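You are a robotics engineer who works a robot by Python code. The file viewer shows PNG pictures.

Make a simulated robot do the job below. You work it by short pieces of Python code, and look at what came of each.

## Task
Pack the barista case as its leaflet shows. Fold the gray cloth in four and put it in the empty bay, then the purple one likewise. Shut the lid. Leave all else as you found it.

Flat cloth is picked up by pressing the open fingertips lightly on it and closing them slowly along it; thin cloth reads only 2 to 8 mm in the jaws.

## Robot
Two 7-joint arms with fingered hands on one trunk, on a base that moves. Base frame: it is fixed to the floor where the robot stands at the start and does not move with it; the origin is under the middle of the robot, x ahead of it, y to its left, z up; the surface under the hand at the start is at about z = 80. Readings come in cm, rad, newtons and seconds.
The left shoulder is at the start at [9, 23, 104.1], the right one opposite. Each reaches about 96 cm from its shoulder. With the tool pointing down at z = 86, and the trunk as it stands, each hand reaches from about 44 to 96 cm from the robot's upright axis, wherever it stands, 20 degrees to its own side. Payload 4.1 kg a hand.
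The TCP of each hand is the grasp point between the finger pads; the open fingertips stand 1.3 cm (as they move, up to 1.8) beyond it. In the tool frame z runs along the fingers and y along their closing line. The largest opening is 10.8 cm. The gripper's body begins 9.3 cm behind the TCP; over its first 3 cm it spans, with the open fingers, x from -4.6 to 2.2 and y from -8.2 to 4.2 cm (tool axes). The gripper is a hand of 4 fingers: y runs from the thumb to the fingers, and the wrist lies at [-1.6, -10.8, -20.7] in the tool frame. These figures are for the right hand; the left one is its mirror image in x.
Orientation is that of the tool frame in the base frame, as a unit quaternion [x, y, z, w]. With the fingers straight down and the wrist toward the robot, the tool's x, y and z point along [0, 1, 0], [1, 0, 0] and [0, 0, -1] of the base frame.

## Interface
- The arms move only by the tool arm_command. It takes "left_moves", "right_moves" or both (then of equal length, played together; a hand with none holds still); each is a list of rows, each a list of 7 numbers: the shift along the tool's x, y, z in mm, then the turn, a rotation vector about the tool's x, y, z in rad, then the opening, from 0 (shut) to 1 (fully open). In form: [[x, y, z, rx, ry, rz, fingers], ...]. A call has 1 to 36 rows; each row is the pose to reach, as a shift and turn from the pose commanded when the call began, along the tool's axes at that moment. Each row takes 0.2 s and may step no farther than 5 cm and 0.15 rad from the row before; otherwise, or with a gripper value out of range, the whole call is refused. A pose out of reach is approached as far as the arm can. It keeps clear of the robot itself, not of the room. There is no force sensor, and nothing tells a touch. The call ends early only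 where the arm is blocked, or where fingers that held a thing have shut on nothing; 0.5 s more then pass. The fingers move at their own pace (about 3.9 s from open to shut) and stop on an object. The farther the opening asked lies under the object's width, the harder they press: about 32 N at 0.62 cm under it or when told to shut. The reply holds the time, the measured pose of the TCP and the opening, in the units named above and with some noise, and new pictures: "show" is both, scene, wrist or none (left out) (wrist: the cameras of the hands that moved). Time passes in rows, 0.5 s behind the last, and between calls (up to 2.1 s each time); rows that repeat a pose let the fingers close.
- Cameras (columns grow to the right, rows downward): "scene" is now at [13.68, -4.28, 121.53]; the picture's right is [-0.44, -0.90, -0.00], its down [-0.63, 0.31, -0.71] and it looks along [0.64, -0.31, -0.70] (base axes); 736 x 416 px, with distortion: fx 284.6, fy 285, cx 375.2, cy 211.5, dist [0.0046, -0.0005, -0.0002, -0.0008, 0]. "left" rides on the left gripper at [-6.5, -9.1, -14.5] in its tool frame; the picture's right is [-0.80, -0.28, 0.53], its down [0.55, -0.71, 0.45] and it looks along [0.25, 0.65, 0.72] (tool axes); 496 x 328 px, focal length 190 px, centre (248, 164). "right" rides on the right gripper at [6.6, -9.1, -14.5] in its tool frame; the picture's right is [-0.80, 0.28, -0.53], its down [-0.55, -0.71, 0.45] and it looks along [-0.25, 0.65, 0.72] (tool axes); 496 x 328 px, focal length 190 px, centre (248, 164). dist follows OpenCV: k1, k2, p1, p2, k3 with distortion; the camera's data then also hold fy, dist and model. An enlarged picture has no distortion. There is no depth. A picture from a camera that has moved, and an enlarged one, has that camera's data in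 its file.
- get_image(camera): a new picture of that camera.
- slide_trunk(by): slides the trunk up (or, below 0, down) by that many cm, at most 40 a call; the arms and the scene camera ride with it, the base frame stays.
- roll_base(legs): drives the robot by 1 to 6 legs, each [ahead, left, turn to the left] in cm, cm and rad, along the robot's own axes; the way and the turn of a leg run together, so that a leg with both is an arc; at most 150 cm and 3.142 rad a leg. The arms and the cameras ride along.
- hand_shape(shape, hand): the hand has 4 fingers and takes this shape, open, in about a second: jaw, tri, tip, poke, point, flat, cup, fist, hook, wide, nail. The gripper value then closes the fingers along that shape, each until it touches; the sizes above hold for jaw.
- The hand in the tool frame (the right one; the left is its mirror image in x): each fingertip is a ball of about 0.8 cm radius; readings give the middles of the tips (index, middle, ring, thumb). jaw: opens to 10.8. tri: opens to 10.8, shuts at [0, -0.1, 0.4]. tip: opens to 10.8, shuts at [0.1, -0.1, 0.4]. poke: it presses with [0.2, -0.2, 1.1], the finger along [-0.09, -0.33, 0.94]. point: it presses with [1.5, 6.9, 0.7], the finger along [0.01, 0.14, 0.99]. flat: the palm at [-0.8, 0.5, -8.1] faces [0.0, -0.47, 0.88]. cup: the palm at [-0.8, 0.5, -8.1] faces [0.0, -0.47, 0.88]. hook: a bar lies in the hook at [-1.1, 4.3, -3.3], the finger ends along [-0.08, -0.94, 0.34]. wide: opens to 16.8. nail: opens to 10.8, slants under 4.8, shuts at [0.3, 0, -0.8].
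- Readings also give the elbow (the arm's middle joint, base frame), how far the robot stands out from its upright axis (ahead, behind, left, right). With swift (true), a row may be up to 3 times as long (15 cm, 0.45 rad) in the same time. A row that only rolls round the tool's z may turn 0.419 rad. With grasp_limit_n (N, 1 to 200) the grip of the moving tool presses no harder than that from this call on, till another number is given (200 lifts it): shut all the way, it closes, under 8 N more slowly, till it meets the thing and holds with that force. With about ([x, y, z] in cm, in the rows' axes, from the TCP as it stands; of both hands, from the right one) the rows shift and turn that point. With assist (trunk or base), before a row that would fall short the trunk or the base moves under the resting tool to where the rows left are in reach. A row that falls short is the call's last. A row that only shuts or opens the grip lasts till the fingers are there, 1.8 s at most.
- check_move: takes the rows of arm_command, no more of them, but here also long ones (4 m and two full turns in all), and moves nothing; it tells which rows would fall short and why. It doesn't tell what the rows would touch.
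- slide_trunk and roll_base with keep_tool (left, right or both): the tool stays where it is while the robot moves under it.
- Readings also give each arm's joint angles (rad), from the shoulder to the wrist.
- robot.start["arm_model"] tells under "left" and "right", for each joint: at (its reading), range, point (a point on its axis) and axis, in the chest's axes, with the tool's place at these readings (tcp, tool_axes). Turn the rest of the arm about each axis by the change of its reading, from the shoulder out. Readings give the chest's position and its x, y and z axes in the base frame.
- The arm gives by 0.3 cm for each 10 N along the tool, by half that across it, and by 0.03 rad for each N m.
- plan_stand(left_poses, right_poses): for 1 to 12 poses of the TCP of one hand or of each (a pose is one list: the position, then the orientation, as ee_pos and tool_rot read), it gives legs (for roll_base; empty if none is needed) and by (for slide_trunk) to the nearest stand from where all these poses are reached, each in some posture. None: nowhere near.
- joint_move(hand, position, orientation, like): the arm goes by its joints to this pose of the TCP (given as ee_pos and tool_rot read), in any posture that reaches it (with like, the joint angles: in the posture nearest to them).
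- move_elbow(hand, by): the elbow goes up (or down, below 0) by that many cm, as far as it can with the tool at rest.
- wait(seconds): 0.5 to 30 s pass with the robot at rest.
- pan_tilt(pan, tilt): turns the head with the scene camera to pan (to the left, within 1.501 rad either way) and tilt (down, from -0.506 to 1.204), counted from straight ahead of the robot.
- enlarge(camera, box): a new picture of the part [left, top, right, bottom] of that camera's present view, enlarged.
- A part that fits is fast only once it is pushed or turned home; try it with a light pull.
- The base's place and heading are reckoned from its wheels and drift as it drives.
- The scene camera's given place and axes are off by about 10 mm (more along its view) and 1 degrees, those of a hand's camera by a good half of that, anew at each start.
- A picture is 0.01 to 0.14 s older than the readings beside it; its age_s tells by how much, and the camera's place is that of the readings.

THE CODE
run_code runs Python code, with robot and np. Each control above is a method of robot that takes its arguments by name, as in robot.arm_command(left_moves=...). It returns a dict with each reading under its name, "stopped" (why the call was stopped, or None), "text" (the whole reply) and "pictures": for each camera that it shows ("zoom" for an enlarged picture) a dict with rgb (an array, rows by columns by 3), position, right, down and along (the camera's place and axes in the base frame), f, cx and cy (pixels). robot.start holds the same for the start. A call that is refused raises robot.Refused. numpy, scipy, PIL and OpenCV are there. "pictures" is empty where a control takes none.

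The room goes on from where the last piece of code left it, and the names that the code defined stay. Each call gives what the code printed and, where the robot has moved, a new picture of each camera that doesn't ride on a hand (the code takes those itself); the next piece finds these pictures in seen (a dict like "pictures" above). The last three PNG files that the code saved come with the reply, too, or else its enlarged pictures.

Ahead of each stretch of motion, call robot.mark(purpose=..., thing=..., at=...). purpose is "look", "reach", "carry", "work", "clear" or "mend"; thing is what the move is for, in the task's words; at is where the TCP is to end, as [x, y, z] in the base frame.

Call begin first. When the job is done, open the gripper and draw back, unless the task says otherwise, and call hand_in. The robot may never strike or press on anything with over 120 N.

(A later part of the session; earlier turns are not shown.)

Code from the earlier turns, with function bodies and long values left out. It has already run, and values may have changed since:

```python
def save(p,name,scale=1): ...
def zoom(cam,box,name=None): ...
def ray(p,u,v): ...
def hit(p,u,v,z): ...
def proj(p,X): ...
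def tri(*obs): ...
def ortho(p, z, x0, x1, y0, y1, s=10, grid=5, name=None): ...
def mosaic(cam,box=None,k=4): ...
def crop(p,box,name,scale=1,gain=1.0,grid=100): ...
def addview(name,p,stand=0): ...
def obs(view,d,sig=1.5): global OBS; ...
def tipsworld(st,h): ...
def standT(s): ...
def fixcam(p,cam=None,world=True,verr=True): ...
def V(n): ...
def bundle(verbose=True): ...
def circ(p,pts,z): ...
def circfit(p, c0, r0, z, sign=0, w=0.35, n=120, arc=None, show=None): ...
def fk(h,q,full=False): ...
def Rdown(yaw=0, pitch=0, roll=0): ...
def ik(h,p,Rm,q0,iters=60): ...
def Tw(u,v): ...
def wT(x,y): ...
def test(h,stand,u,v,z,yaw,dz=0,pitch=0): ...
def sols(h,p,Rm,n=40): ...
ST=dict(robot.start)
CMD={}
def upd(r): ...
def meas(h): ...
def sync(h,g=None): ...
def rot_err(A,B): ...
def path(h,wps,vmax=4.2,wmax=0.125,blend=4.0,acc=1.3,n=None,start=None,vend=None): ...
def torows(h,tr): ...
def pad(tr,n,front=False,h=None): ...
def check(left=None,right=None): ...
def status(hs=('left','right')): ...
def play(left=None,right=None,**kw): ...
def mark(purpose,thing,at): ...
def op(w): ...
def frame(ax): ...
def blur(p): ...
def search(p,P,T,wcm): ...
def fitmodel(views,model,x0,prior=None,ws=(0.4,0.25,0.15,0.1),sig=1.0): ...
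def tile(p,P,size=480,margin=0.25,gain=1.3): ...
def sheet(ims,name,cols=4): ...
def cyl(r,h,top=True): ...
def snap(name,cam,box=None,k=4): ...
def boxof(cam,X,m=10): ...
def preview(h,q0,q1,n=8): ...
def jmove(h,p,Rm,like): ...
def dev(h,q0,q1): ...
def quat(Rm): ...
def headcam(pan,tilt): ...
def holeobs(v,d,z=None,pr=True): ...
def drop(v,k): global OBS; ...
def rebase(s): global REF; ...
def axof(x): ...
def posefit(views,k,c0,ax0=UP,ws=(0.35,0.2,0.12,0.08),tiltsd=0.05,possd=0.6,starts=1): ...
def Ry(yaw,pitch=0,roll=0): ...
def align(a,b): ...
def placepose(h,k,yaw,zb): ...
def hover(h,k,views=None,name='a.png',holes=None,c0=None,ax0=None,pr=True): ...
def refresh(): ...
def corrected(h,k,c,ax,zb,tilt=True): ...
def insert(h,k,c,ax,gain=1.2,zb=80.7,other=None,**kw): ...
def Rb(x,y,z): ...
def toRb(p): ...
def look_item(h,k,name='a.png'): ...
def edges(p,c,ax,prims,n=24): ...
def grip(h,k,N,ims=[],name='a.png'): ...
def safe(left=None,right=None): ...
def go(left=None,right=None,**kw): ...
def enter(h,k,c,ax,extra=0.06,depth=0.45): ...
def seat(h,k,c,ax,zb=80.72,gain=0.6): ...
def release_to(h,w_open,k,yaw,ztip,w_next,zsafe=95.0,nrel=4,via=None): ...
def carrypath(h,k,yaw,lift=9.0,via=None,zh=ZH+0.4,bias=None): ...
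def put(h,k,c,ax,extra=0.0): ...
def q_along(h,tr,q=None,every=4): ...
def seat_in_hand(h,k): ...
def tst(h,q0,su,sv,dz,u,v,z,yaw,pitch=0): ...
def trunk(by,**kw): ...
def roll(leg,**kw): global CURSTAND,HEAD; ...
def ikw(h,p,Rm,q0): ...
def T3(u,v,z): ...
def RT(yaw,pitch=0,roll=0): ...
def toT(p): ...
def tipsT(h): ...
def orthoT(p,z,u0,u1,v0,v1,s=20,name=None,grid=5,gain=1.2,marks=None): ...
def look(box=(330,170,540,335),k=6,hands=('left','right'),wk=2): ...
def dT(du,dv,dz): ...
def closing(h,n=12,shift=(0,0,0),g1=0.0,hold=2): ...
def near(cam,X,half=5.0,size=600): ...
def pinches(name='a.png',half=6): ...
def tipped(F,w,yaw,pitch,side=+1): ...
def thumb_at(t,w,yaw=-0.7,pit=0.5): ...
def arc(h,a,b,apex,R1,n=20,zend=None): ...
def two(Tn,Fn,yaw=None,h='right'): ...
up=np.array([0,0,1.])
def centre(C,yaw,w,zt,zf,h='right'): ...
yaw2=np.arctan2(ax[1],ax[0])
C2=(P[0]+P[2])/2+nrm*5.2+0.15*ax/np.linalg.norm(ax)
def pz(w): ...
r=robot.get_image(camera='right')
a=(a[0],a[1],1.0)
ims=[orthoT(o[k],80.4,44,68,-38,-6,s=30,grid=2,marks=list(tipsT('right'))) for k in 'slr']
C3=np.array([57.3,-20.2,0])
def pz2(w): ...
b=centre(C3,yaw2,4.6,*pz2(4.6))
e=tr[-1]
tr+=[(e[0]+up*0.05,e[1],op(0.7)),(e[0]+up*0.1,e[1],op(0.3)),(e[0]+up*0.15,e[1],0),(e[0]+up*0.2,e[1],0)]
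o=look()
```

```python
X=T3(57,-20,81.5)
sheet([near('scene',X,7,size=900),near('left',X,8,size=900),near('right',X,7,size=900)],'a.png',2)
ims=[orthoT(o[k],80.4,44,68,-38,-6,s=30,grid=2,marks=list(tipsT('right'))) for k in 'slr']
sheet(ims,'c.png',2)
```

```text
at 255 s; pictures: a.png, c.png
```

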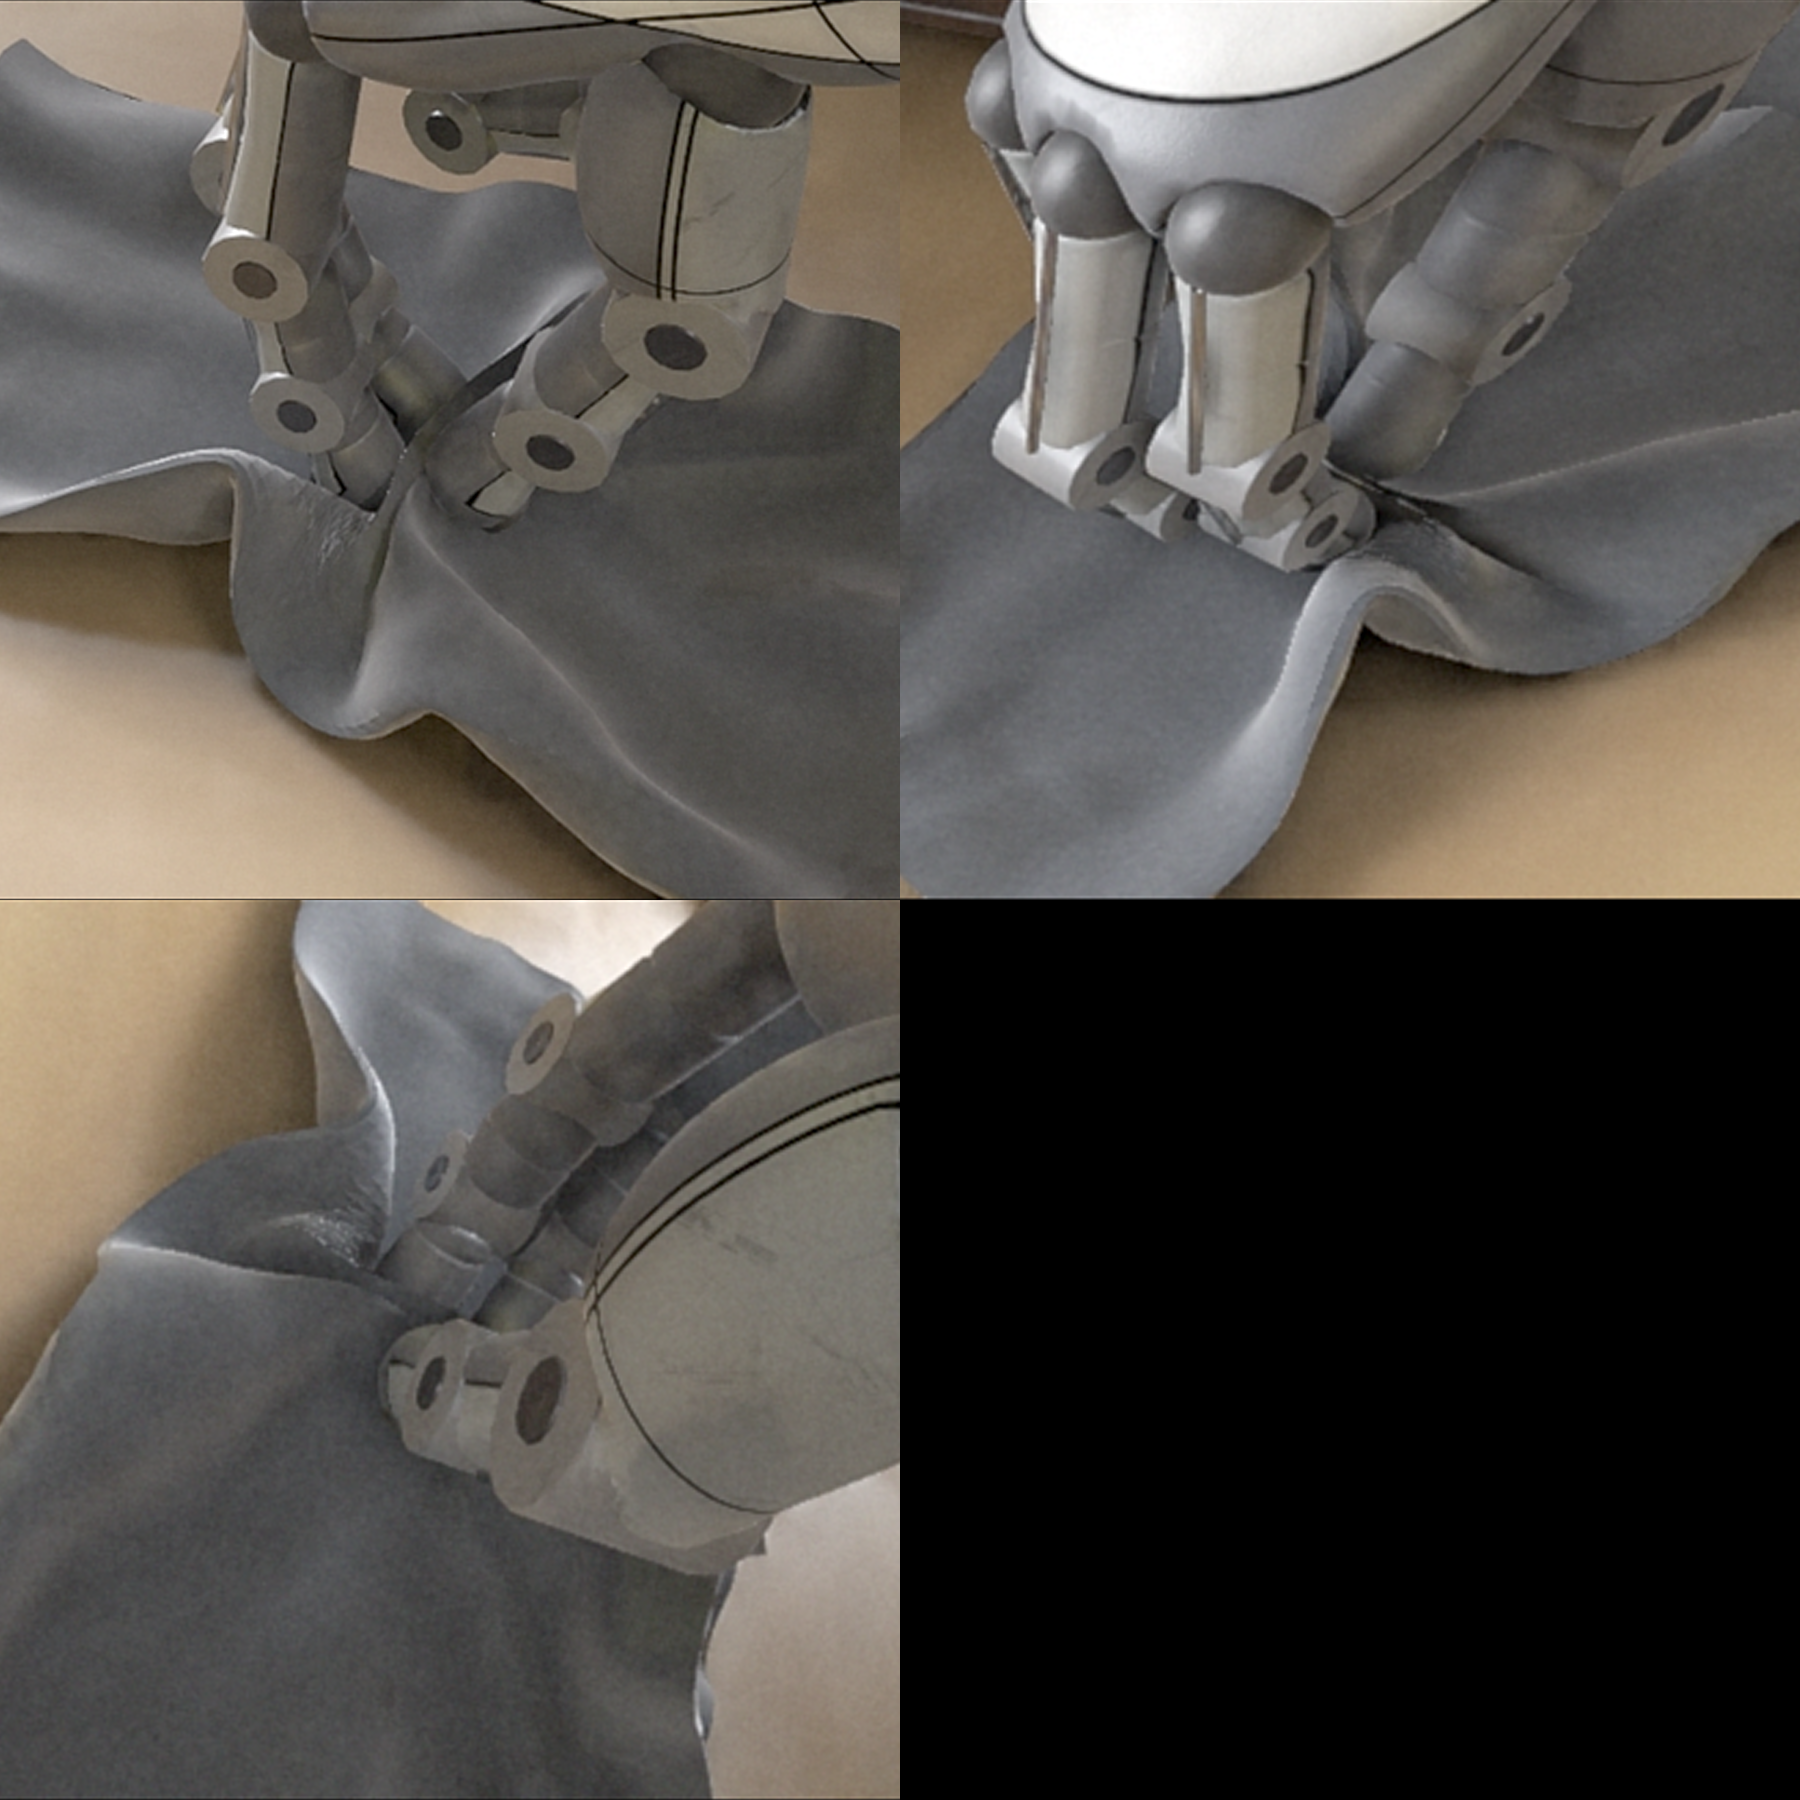

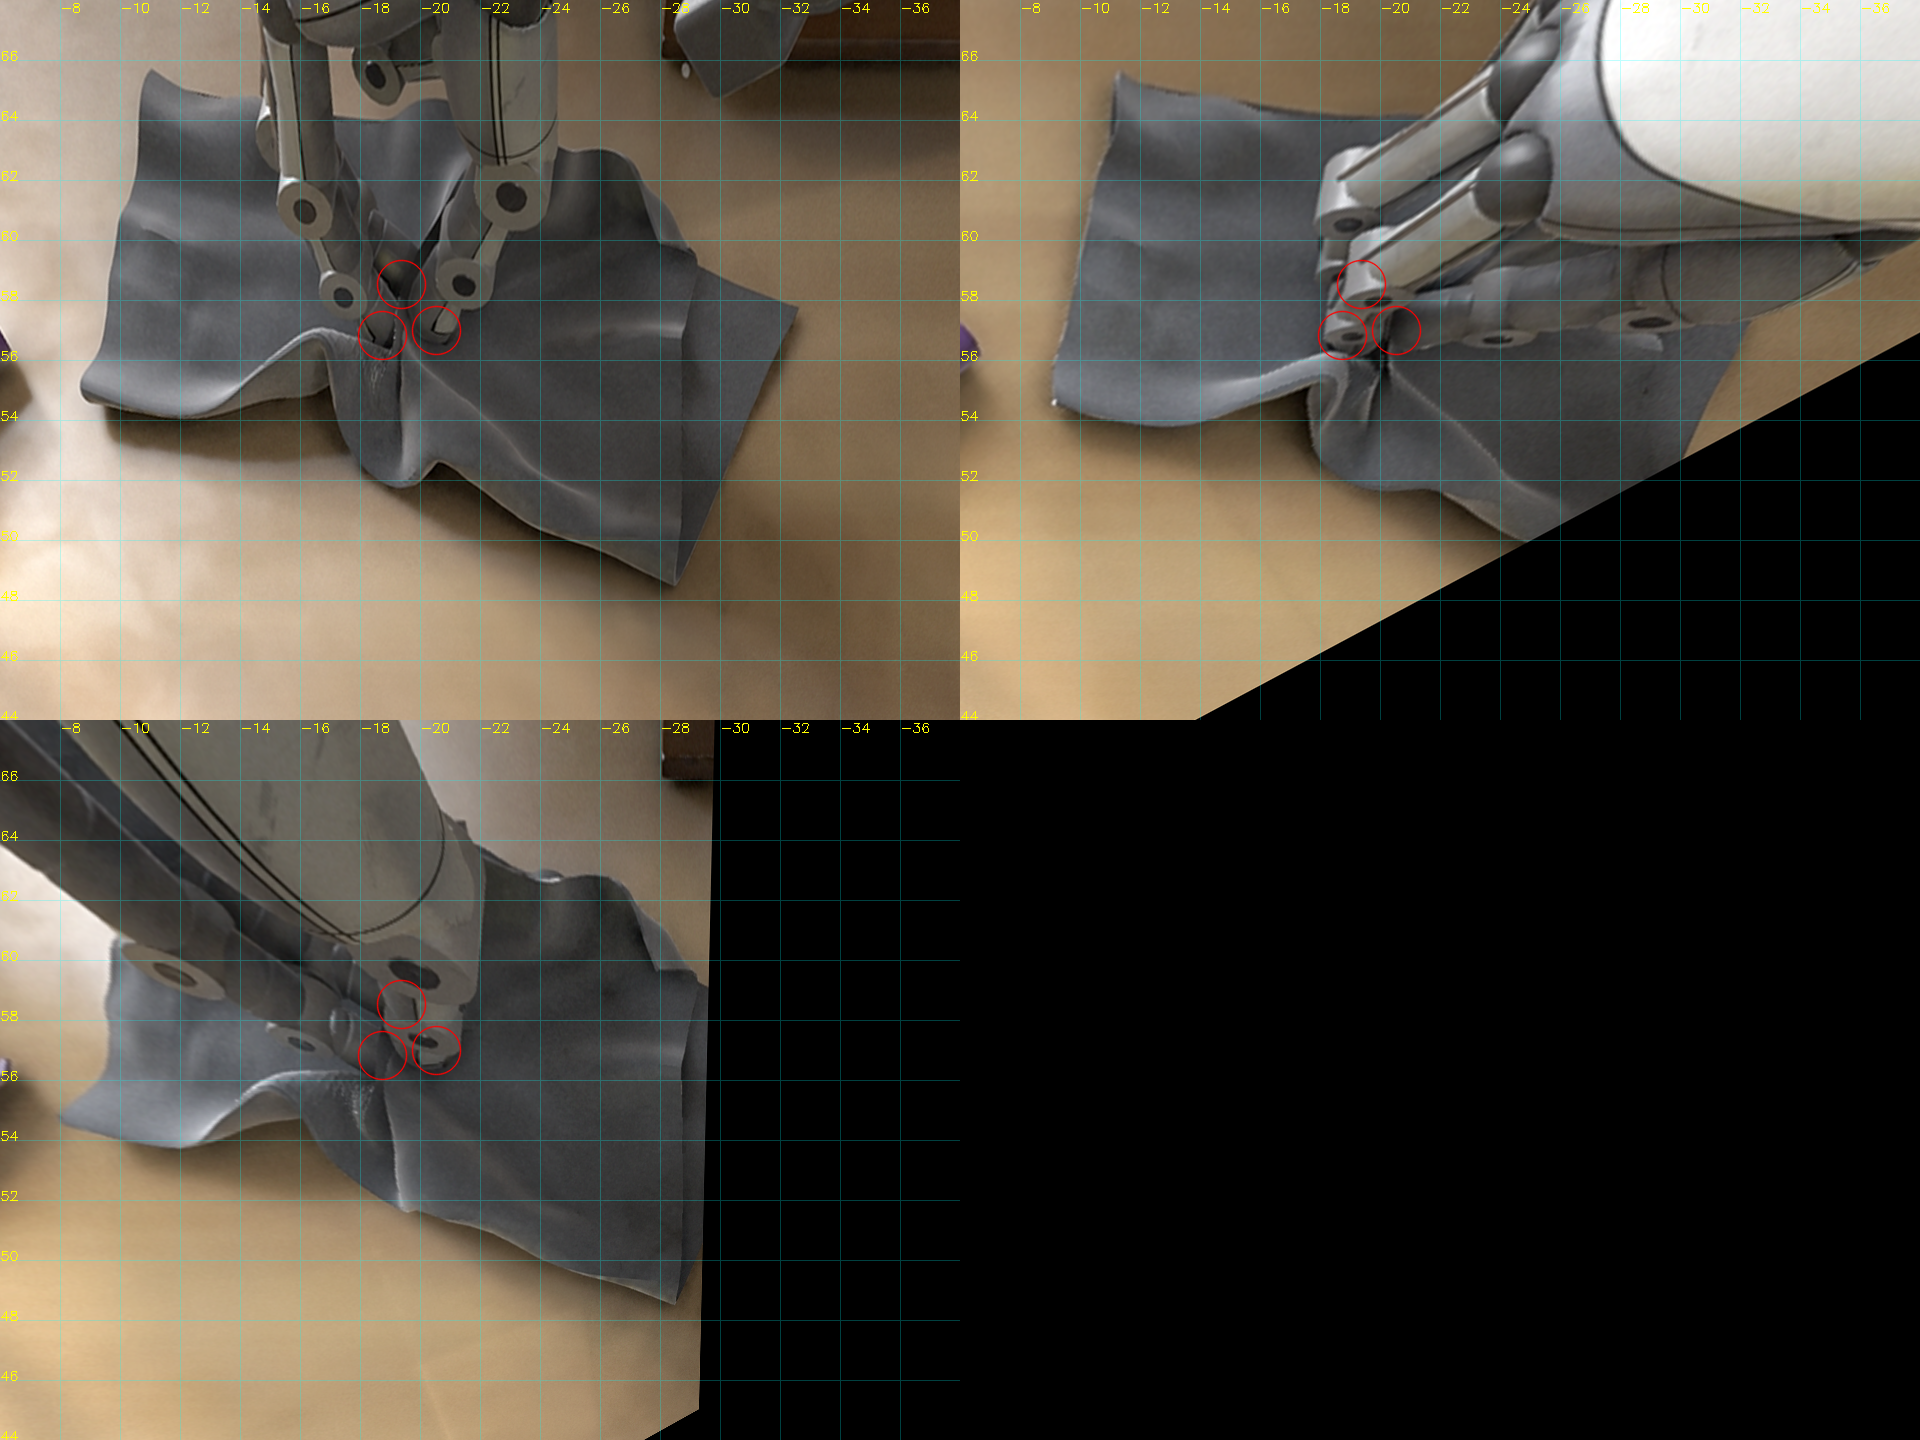

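```python
pr,Rr,gr=CMD['right']
tr=path('right',[(pr+up*4.5,None,0.0)],vmax=0.8)
mark('work','gray cloth',tr[-1][0])
try: go(right=tr)
except RuntimeError as ex: print(ex)
print(tipsT('right'),ST['right_fingertips'])
o=look()
```

```text
right [ 54.18 -27.53  86.01] dp [ 0.   -0.04 -0.01] dr [-0.0006  0.0004 -0.0047] w 0.59 q [ 1.63  0.66 -1.72  1.68  1.68 -0.48  0.02] elb [29.7, -62.3, 120.1]
[[ 56.83 -18.86  85.45]
 [ 58.57 -19.45  85.64]
 [ 57.01 -20.57  85.86]] [[0.85, 1.18, 0.57], [-0.99, 1.12, 0.38], [-2.7, -0.29, -7.08], [0.19, -0.4, 0.15]]
views 70
at 257 s; pictures: scene, a.png, b.png
```

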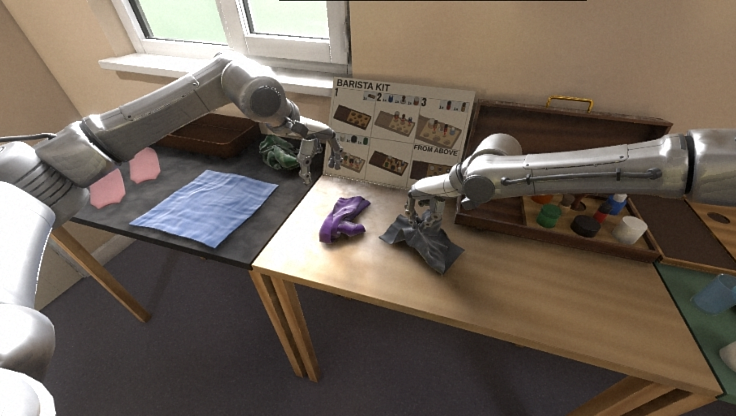

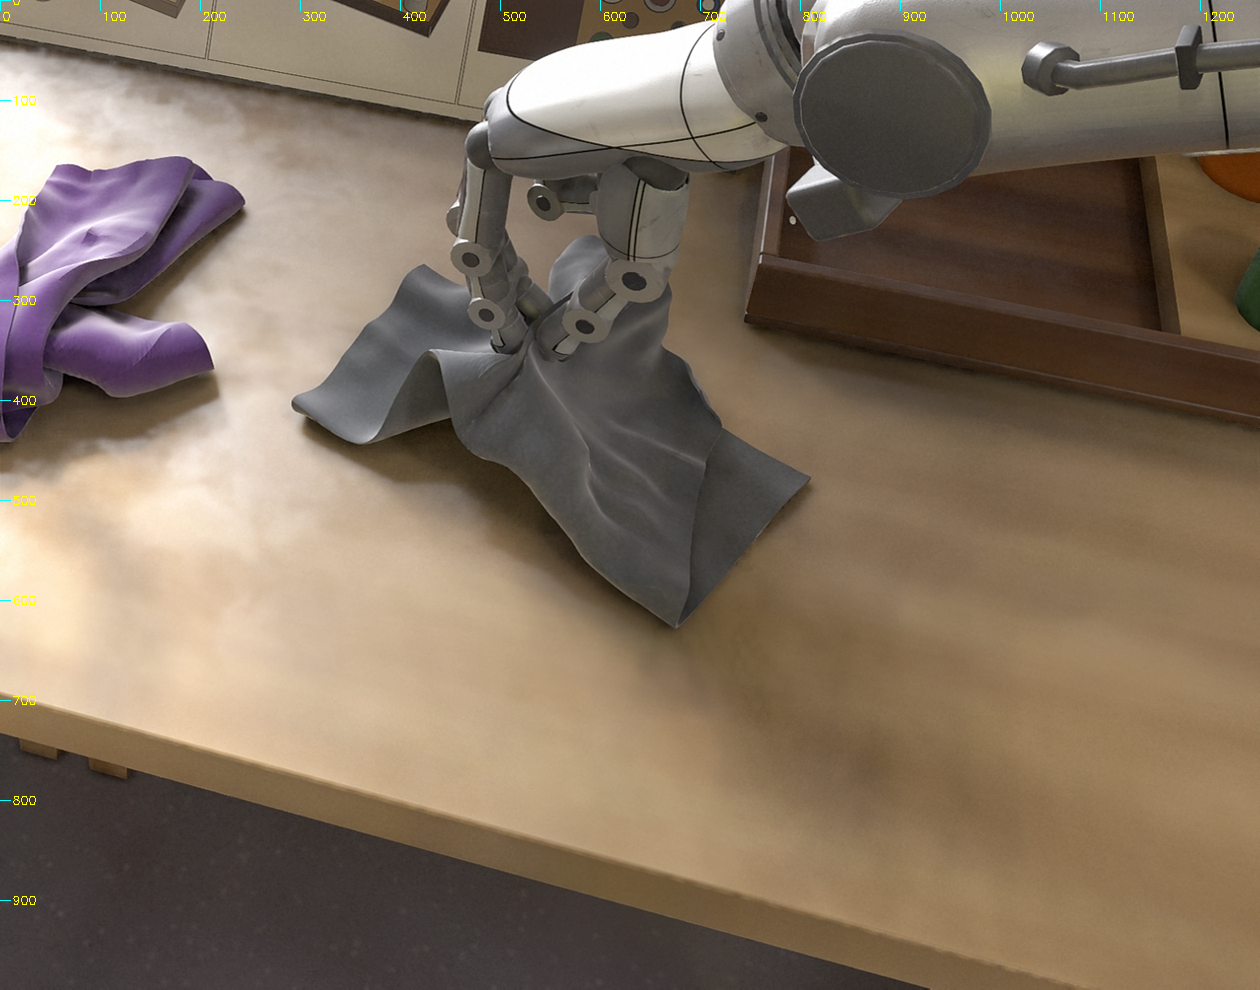

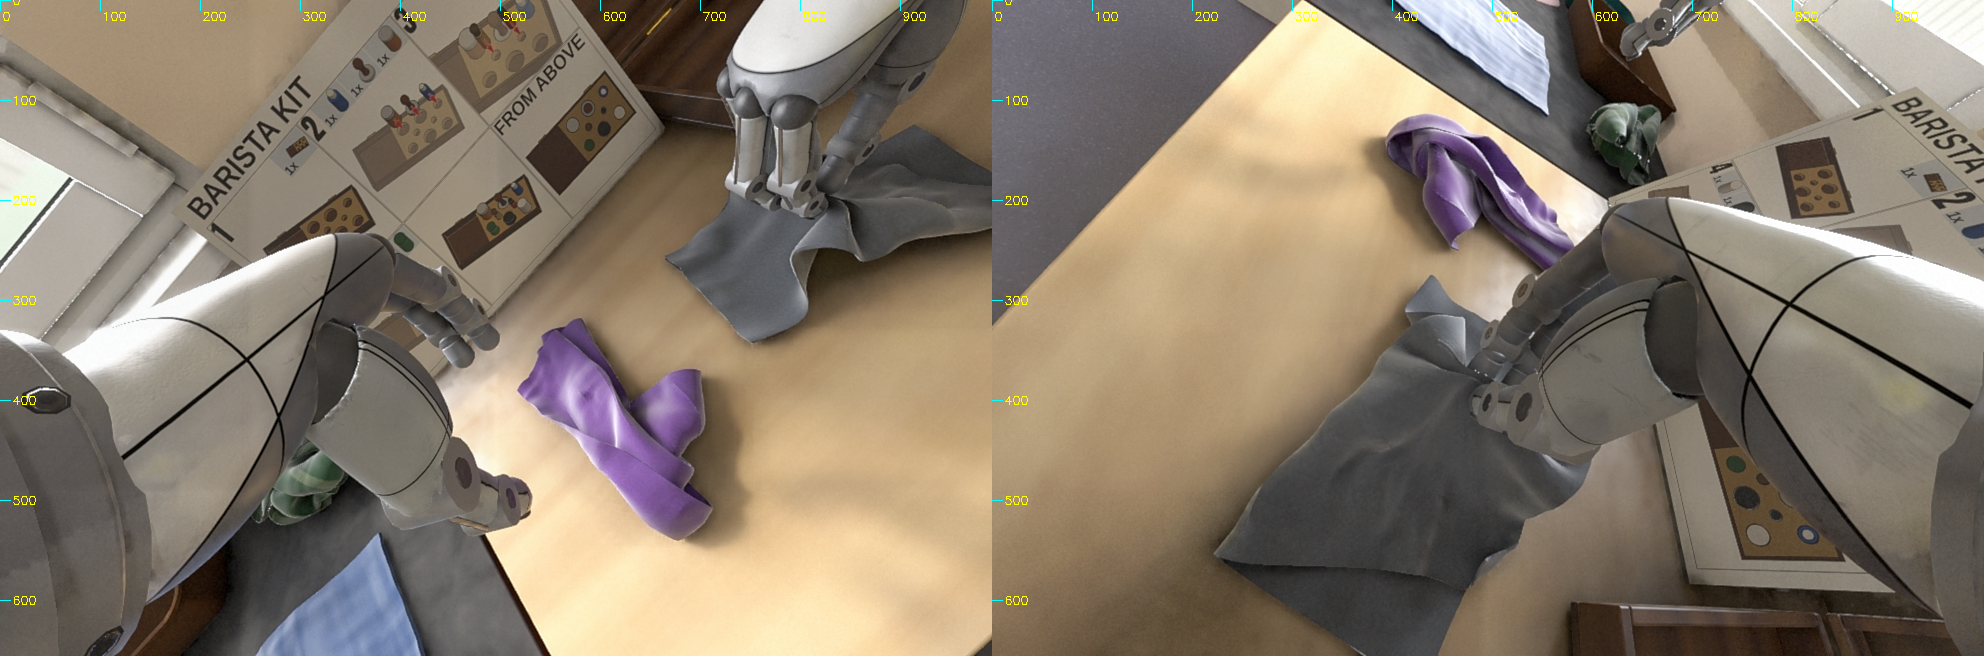

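```python
pr,Rr,gr=CMD['right']
tr=path('right',[(pr+up*9.5,None,0.0)],vmax=1.3)
mark('work','gray cloth',tr[-1][0])
try: go(right=tr)
except RuntimeError as ex: print(ex)
print(tipsT('right'),ST['right_fingertips'])
o=look(box=(330,140,540,305))
```

```text
right [ 54.12 -27.52  95.53] dp [-0.06 -0.03  0.01] dr [-0.0006  0.0004 -0.0047] w 0.59 q [ 1.74  0.73 -1.61  1.7   1.83 -0.63 -0.03] elb [28.3, -63.2, 124.9]
[[ 56.77 -18.86  94.97]
 [ 58.51 -19.44  95.16]
 [ 56.95 -20.56  95.38]] [[0.85, 1.18, 0.57], [-0.99, 1.12, 0.38], [-2.7, -0.29, -7.08], [0.19, -0.4, 0.15]]
views 71
at 260 s; pictures: scene, a.png, b.png
```

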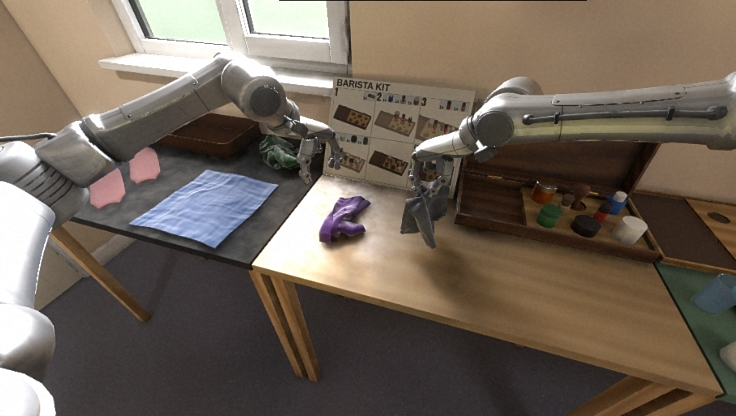

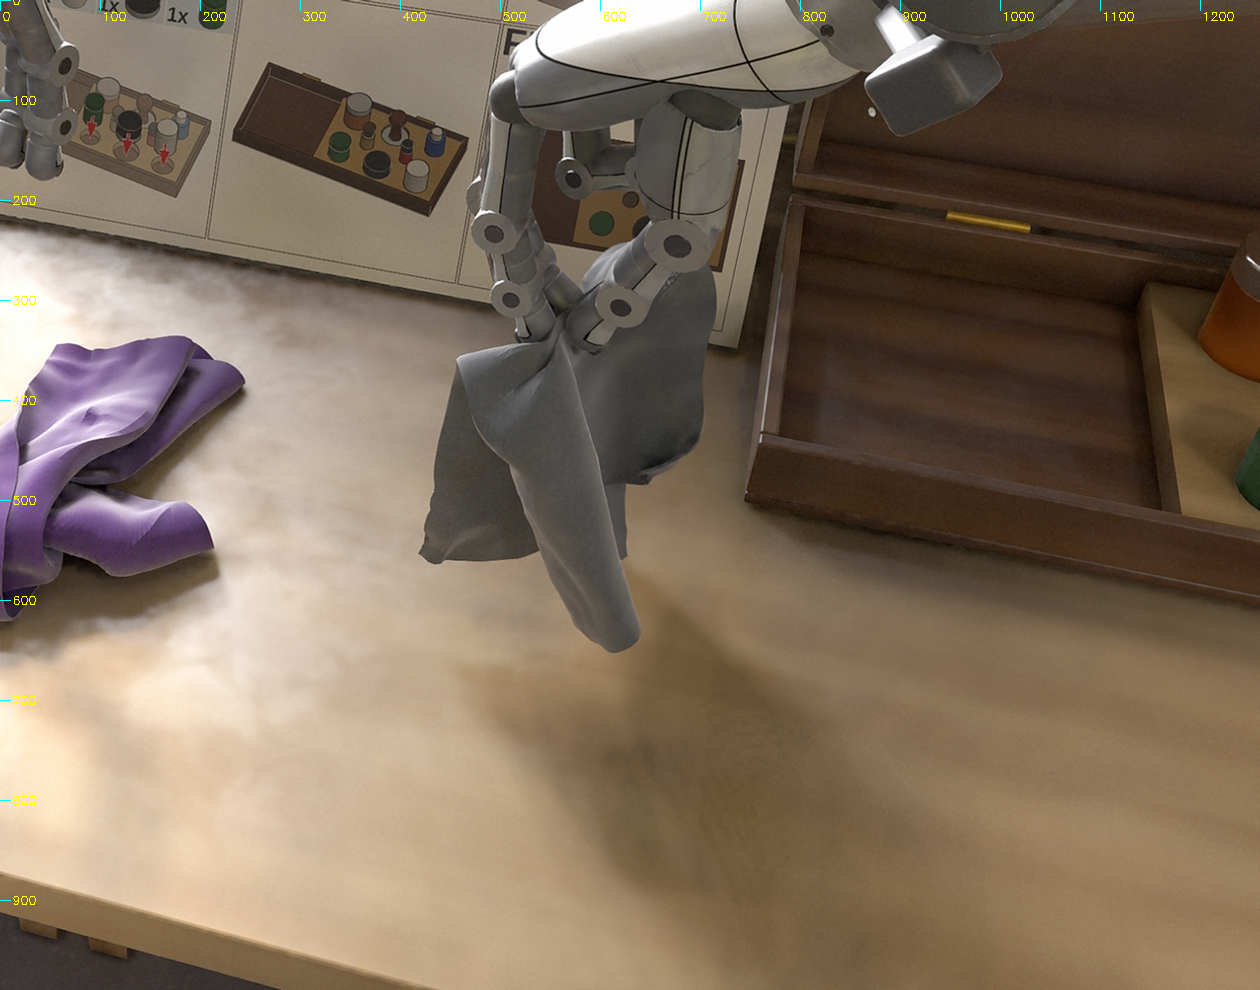

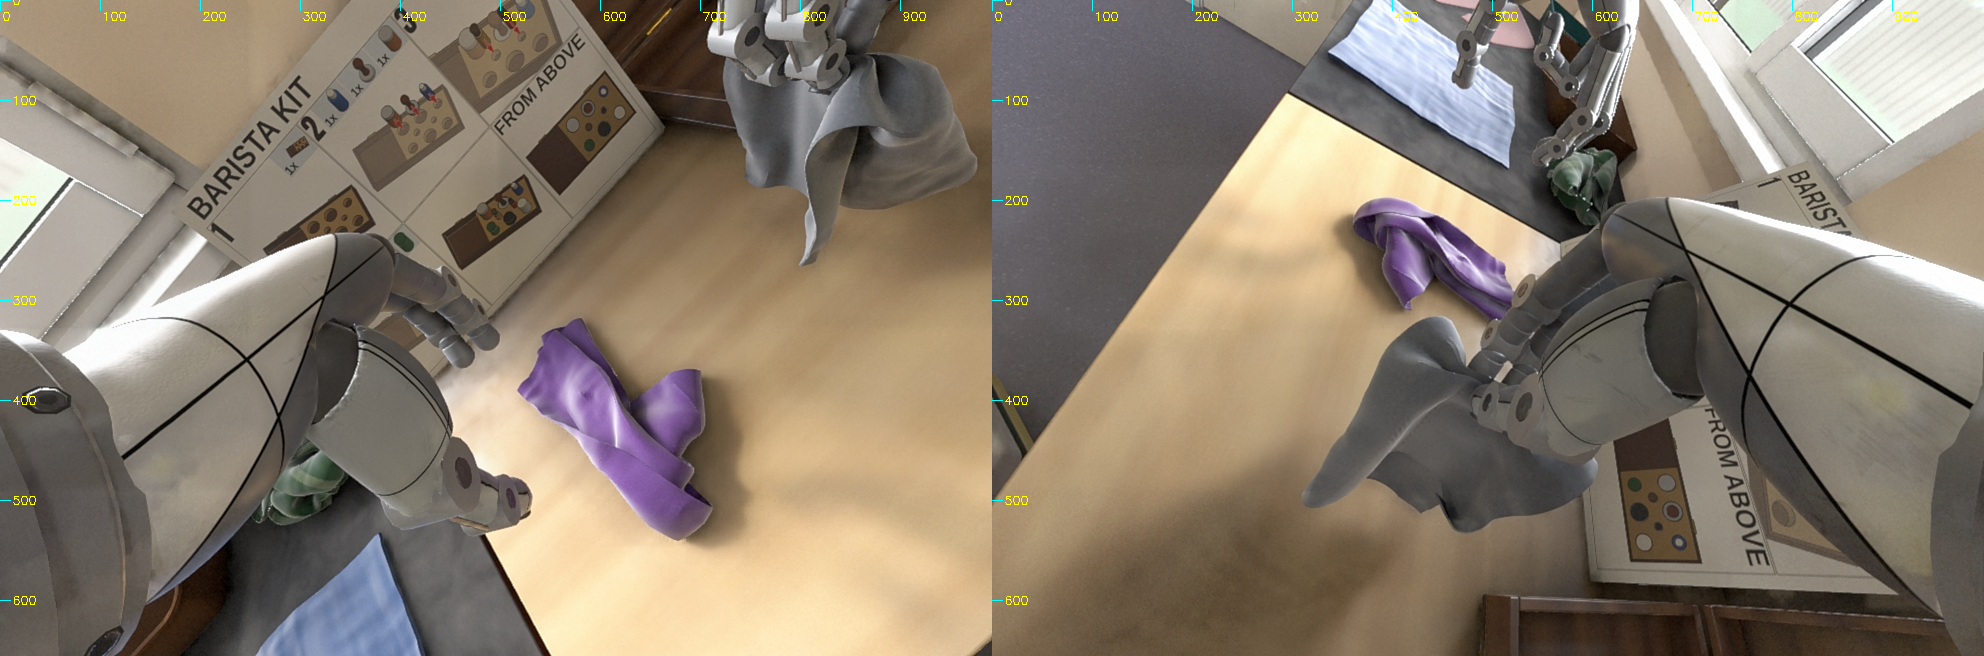

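```python
X=T3(57,-20,90)
sheet([near('scene',X,10,size=900),near('left',X,10,size=900),near('right',X,10,size=900)],'a.png',2)
for k in 'slr': print(k,toT(o[k]['position']).round(1))
```

```text
s [  6.9 -23.1 132.8]
l [ 45.7   0.1 111.3]
r [ 48.4 -27.4 109.5]
at 260 s; pictures: a.png
```

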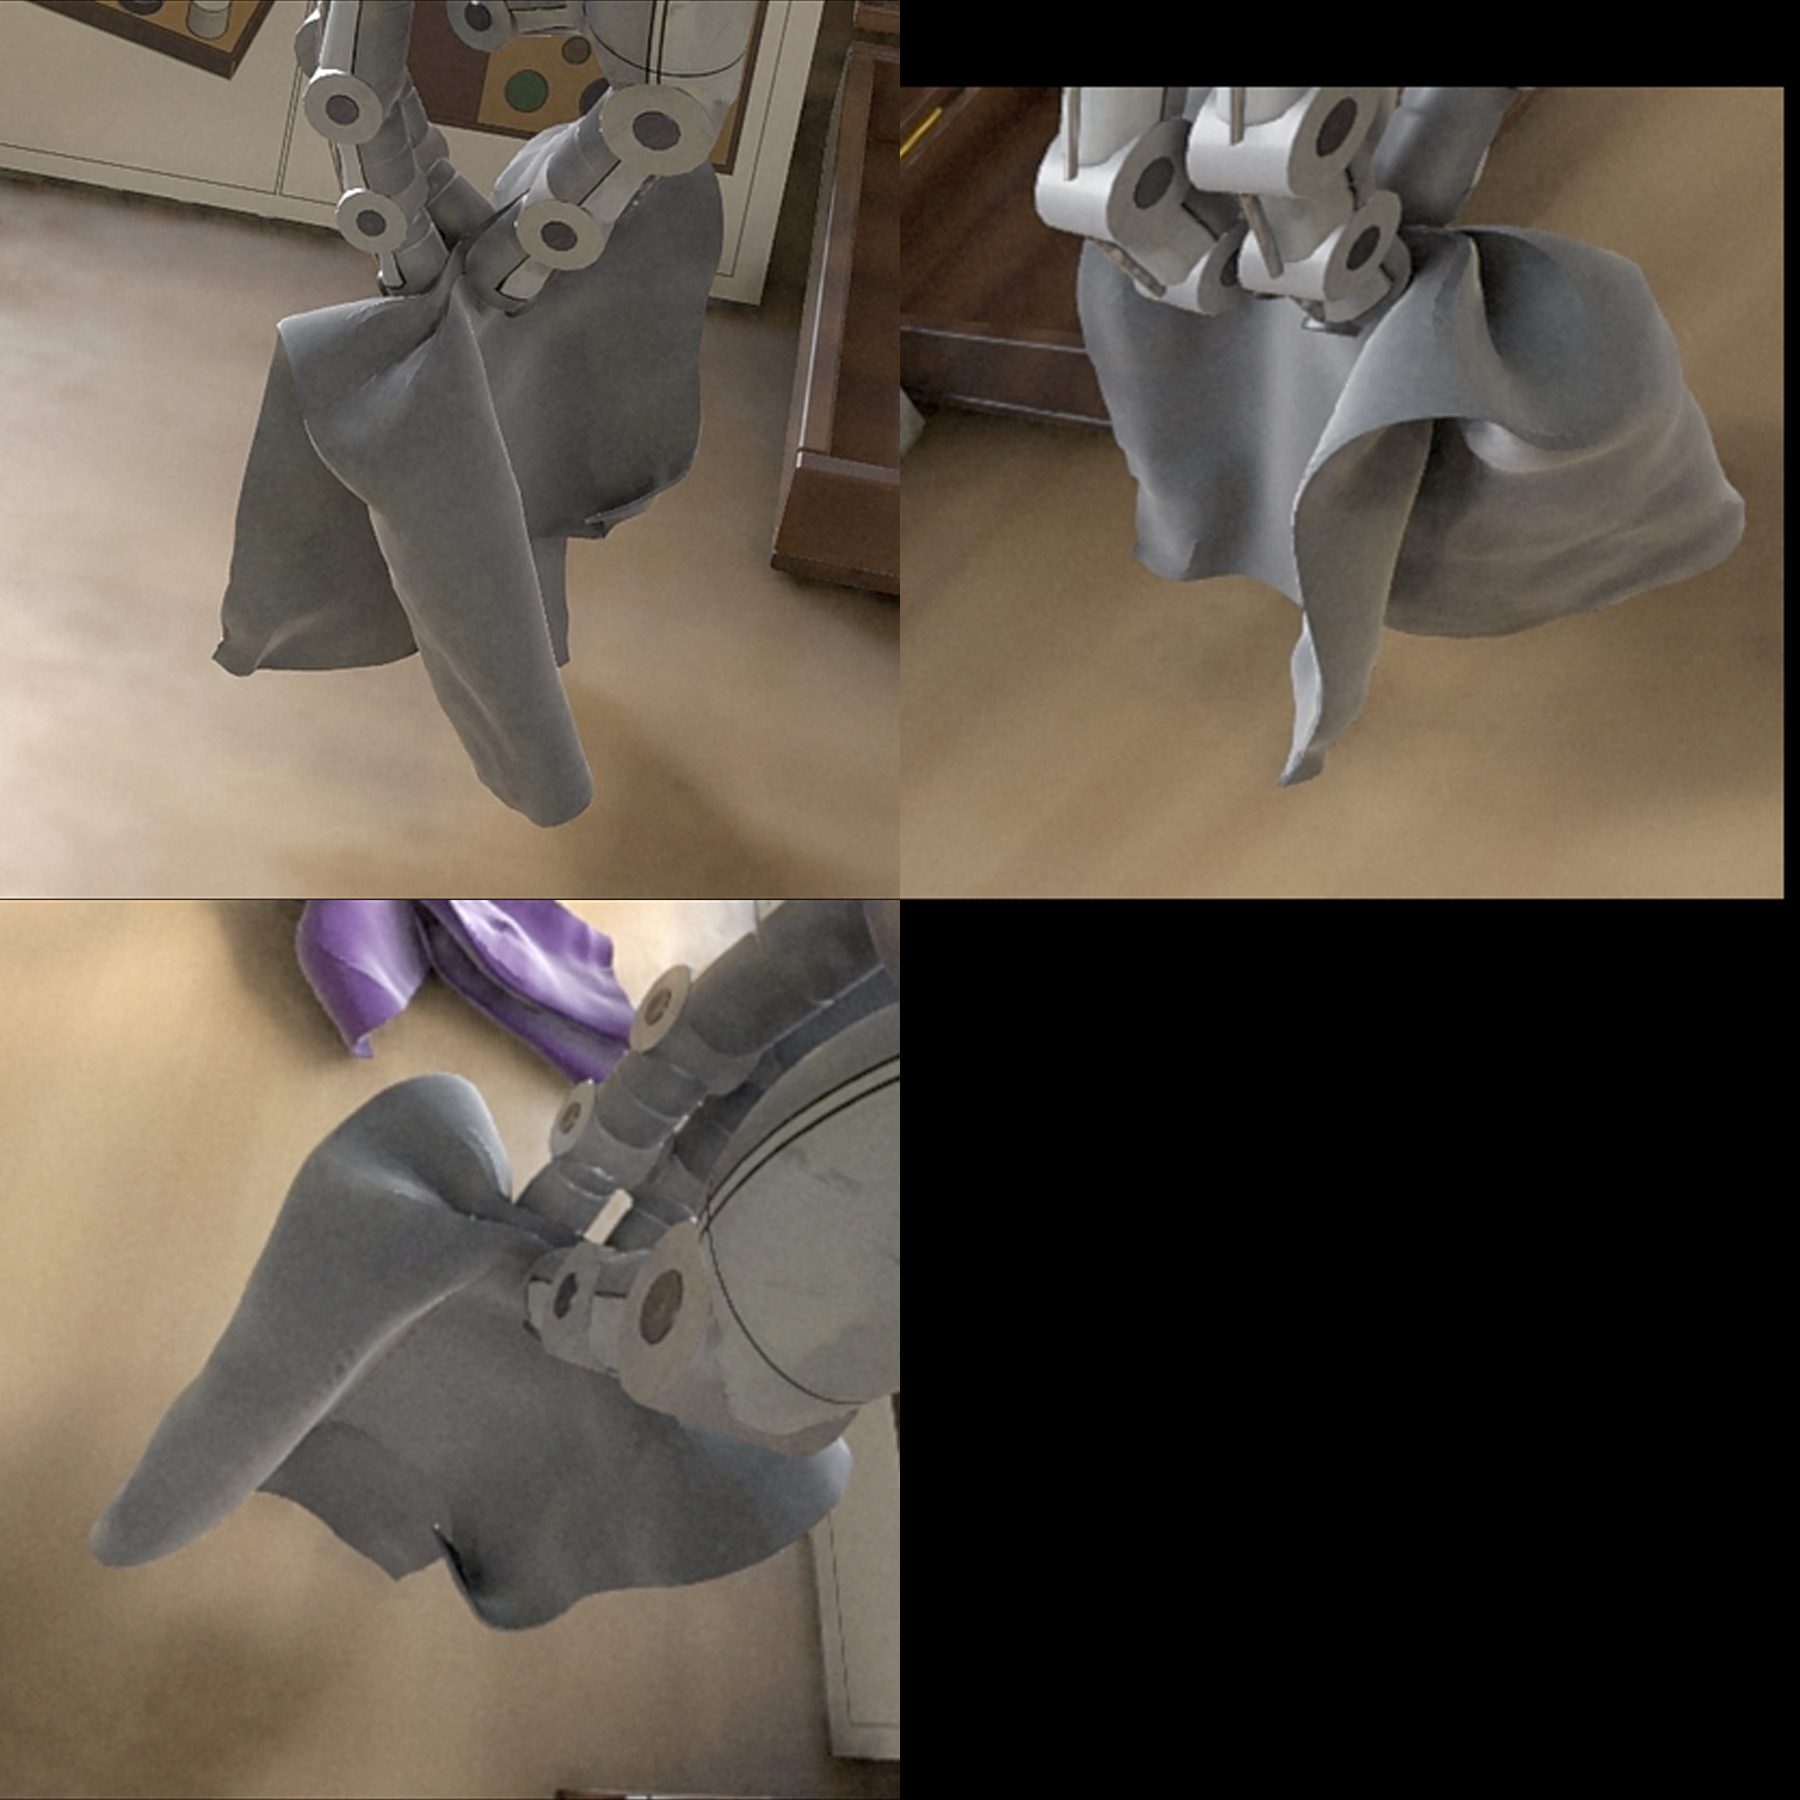

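```python
def t3(*a):
    r=tri(*a); 
    X=r[0] if isinstance(r,tuple) else r
    return toT(X).round(2), (r[1] if isinstance(r,tuple) else None)
print('ML',t3((o['s'],420,553),(o['l'],799,264)))
print('cone',t3((o['s'],620,648),(o['l'],975,168),(o['r'],1308-992,502)))
print('shoulder',t3((o['s'],458,359),(o['l'],835,128)))
print('dogear',t3((o['s'],636,476),(o['r'],1440-992,494)))
print('lower corner',t3((o['s'],626,557),(o['r'],1422-992,512)))
for z in (82,84,86): print(toT(hit(o['l'],747,180,z)).round(1))
# reachable yaw of the right hand
for yw in (2.0,2.4,2.8,3.1):
    for p in (T3(57,-20,95),T3(50,-25,90)):
        t=path('right',[(p,RT(yw),0)])
        try: safe(right=t); print(yw,toT(p).round(),'ok')
        except Exception as ex: print(yw,toT(p).round(),str(ex)[:200])
```

```text
ML (array([ 55.19, -15.53,  83.97]), [0.07, 0.07])
cone (array([ 51.7 , -24.12,  84.94]), [0.27, 0.16, 0.21])
shoulder (array([ 54.62, -16.3 ,  94.55]), [0.01, 0.01])
dogear (array([ 58.72, -23.19,  87.12]), [0.03, 0.03])
lower corner (array([ 60.18, -23.45,  81.22]), [0.03, 0.03])
[ 63.9 -22.1  82. ]
[ 62.6 -20.6  84. ]
[ 61.4 -19.1  86. ]
2.0 [ 57. -20.  95.] ok
2.0 [ 50. -25.  90.] ok
2.4 [ 57. -20.  95.] ok
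2.4 [ 50. -25.  90.] ok
2.8 [ 57. -20.  95.] ok
2.8 [ 50. -25.  90.] ok
3.1 [ 57. -20.  95.] right hand would fall short: row 16, 17, 18 (row 16: joint 6 at its end (1 is at the shoulder); short by 0.1 cm and 0.052 rad; no clear posture reaches the last pose from here; it does with the base 1
3.1 [ 50. -25.  90.] ok
at 260 s; pictures: scene
```

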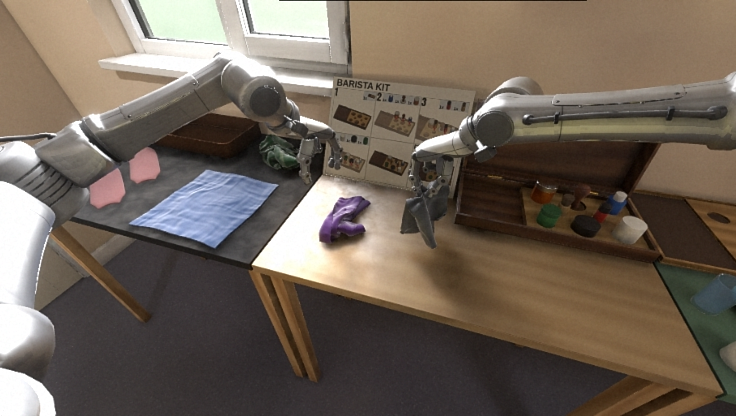

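```python
def tryp(h,wps,**k):
    t=path(h,wps,**k)
    try: safe(**{h:t}); return 'ok %d'%len(t)
    except Exception as ex: return str(ex)[:330]
for yw in (2.6,2.9,3.1):
  for v in (-25,-30):
    print(yw,v,tryp('right',[(T3(48,v,96),RT(2.2),0),(T3(40.5,v,96),RT(yw),0),(T3(40.5,v,85),None,0),(T3(49,v,83),None,0)]))
for v in (-25,-30):
    print('scoopR',v,tryp('right',[(T3(45,v-4.5,90),RT(0.7,0.3),0),(T3(35.5,v-6,80.5),RT(0.7,0.5),0),(T3(38,v-4.5,80.5),None,0)]))
    print('scoopL',v,tryp('left',[(T3(45,v+4.5,90),RT(-0.7,0.3),0),(T3(35.5,v+6,80.5),RT(-0.7,0.5),0),(T3(38,v+4.5,80.5),None,0)]))
print([ (j['range']) for j in robot.start['arm_model']['left']['joints']] if 'joints' in robot.start['arm_model']['left'] else robot.start['arm_model']['left'])
```

```text
2.6 -25 ok 19
2.6 -30 ok 19
2.9 -25 ok 21
2.9 -30 ok 21
3.1 -25 ok 23
3.1 -30 ok 23
scoopR -25 ok 13
scoopL -25 ok 14
scoopR -30 ok 13
scoopL -30 ok 15
{'at': [1.95163, 0.63024, -1.24599, 1.33046, -1.75283, 1.52769, -2.01917], 'range': [[-1.15192, 2.96706], [-0.40143, 2.56563], [-2.56563, 2.56563], [0.03491, 2.51327], [-2.86234, 2.86234], [-2.00713, 2.00713], [-3.00197, 3.00197]], 'point': [[6.7, 16.76, 0.02], [8.71, 23.25, 2.86], [18.78, 25.62, 7.84], [42.81, 28.08, 19.88], [49.28, 19.93, 23.54], [52.92, -3.1, 25.13], [56.25, -3.11, 20.75]], 'axis': [[0.0009, -0.9559, -0.2937], [-0.3743, -0.2726, 0.8863], [-0.8769, -0.2067, -0.4339], [0.451, -0.0416, -0.8916], [-0.3701, 0.9003, -0.2292], [0.7171, 0.4337, 0.5456], [-0.606, 0.0013, 0.7955]], 'slides': [False, False, False, False, False, False, False], 'tcp': [63.84, -4.75, 4.49], 'tool_axes': [[0.0007, 1.0, -0.0012], [1.0, -0.0006, 0.0052], [0.0052, -0.0012, -1.0]]}
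at 260 s; pictures: scene
```

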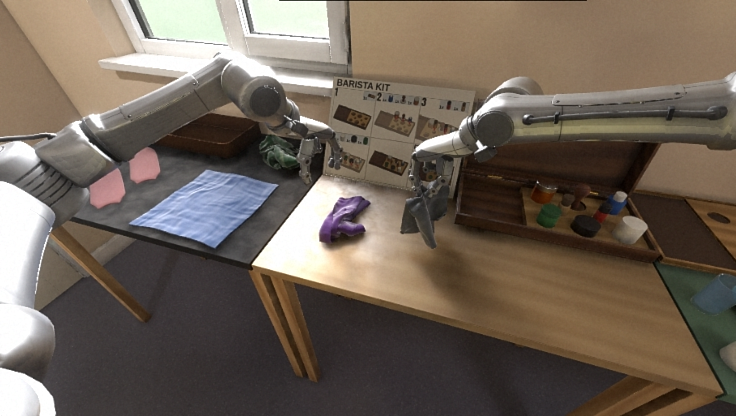

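```python
tr=path('right',[(T3(49,-25,96),RT(2.4),0),(T3(40.5,-27,93.2),RT(3.1),0)],vmax=2.4,wmax=0.11,blend=5)
mark('mend','gray cloth',tr[-1][0])
go(right=tr)
o=look(box=(310,200,520,365))
```

```text
right [ 36.6  -32.04  93.2 ] dp [-0.04  0.    0.  ] dr [ 0.0043  0.001  -0.002 ] w 0.59 q [ 1.52  0.63 -1.24  1.75  2.27 -1.65 -1.64] elb [30.1, -62.1, 117.1]
views 72
at 265 s; pictures: scene, a.png, b.png
```

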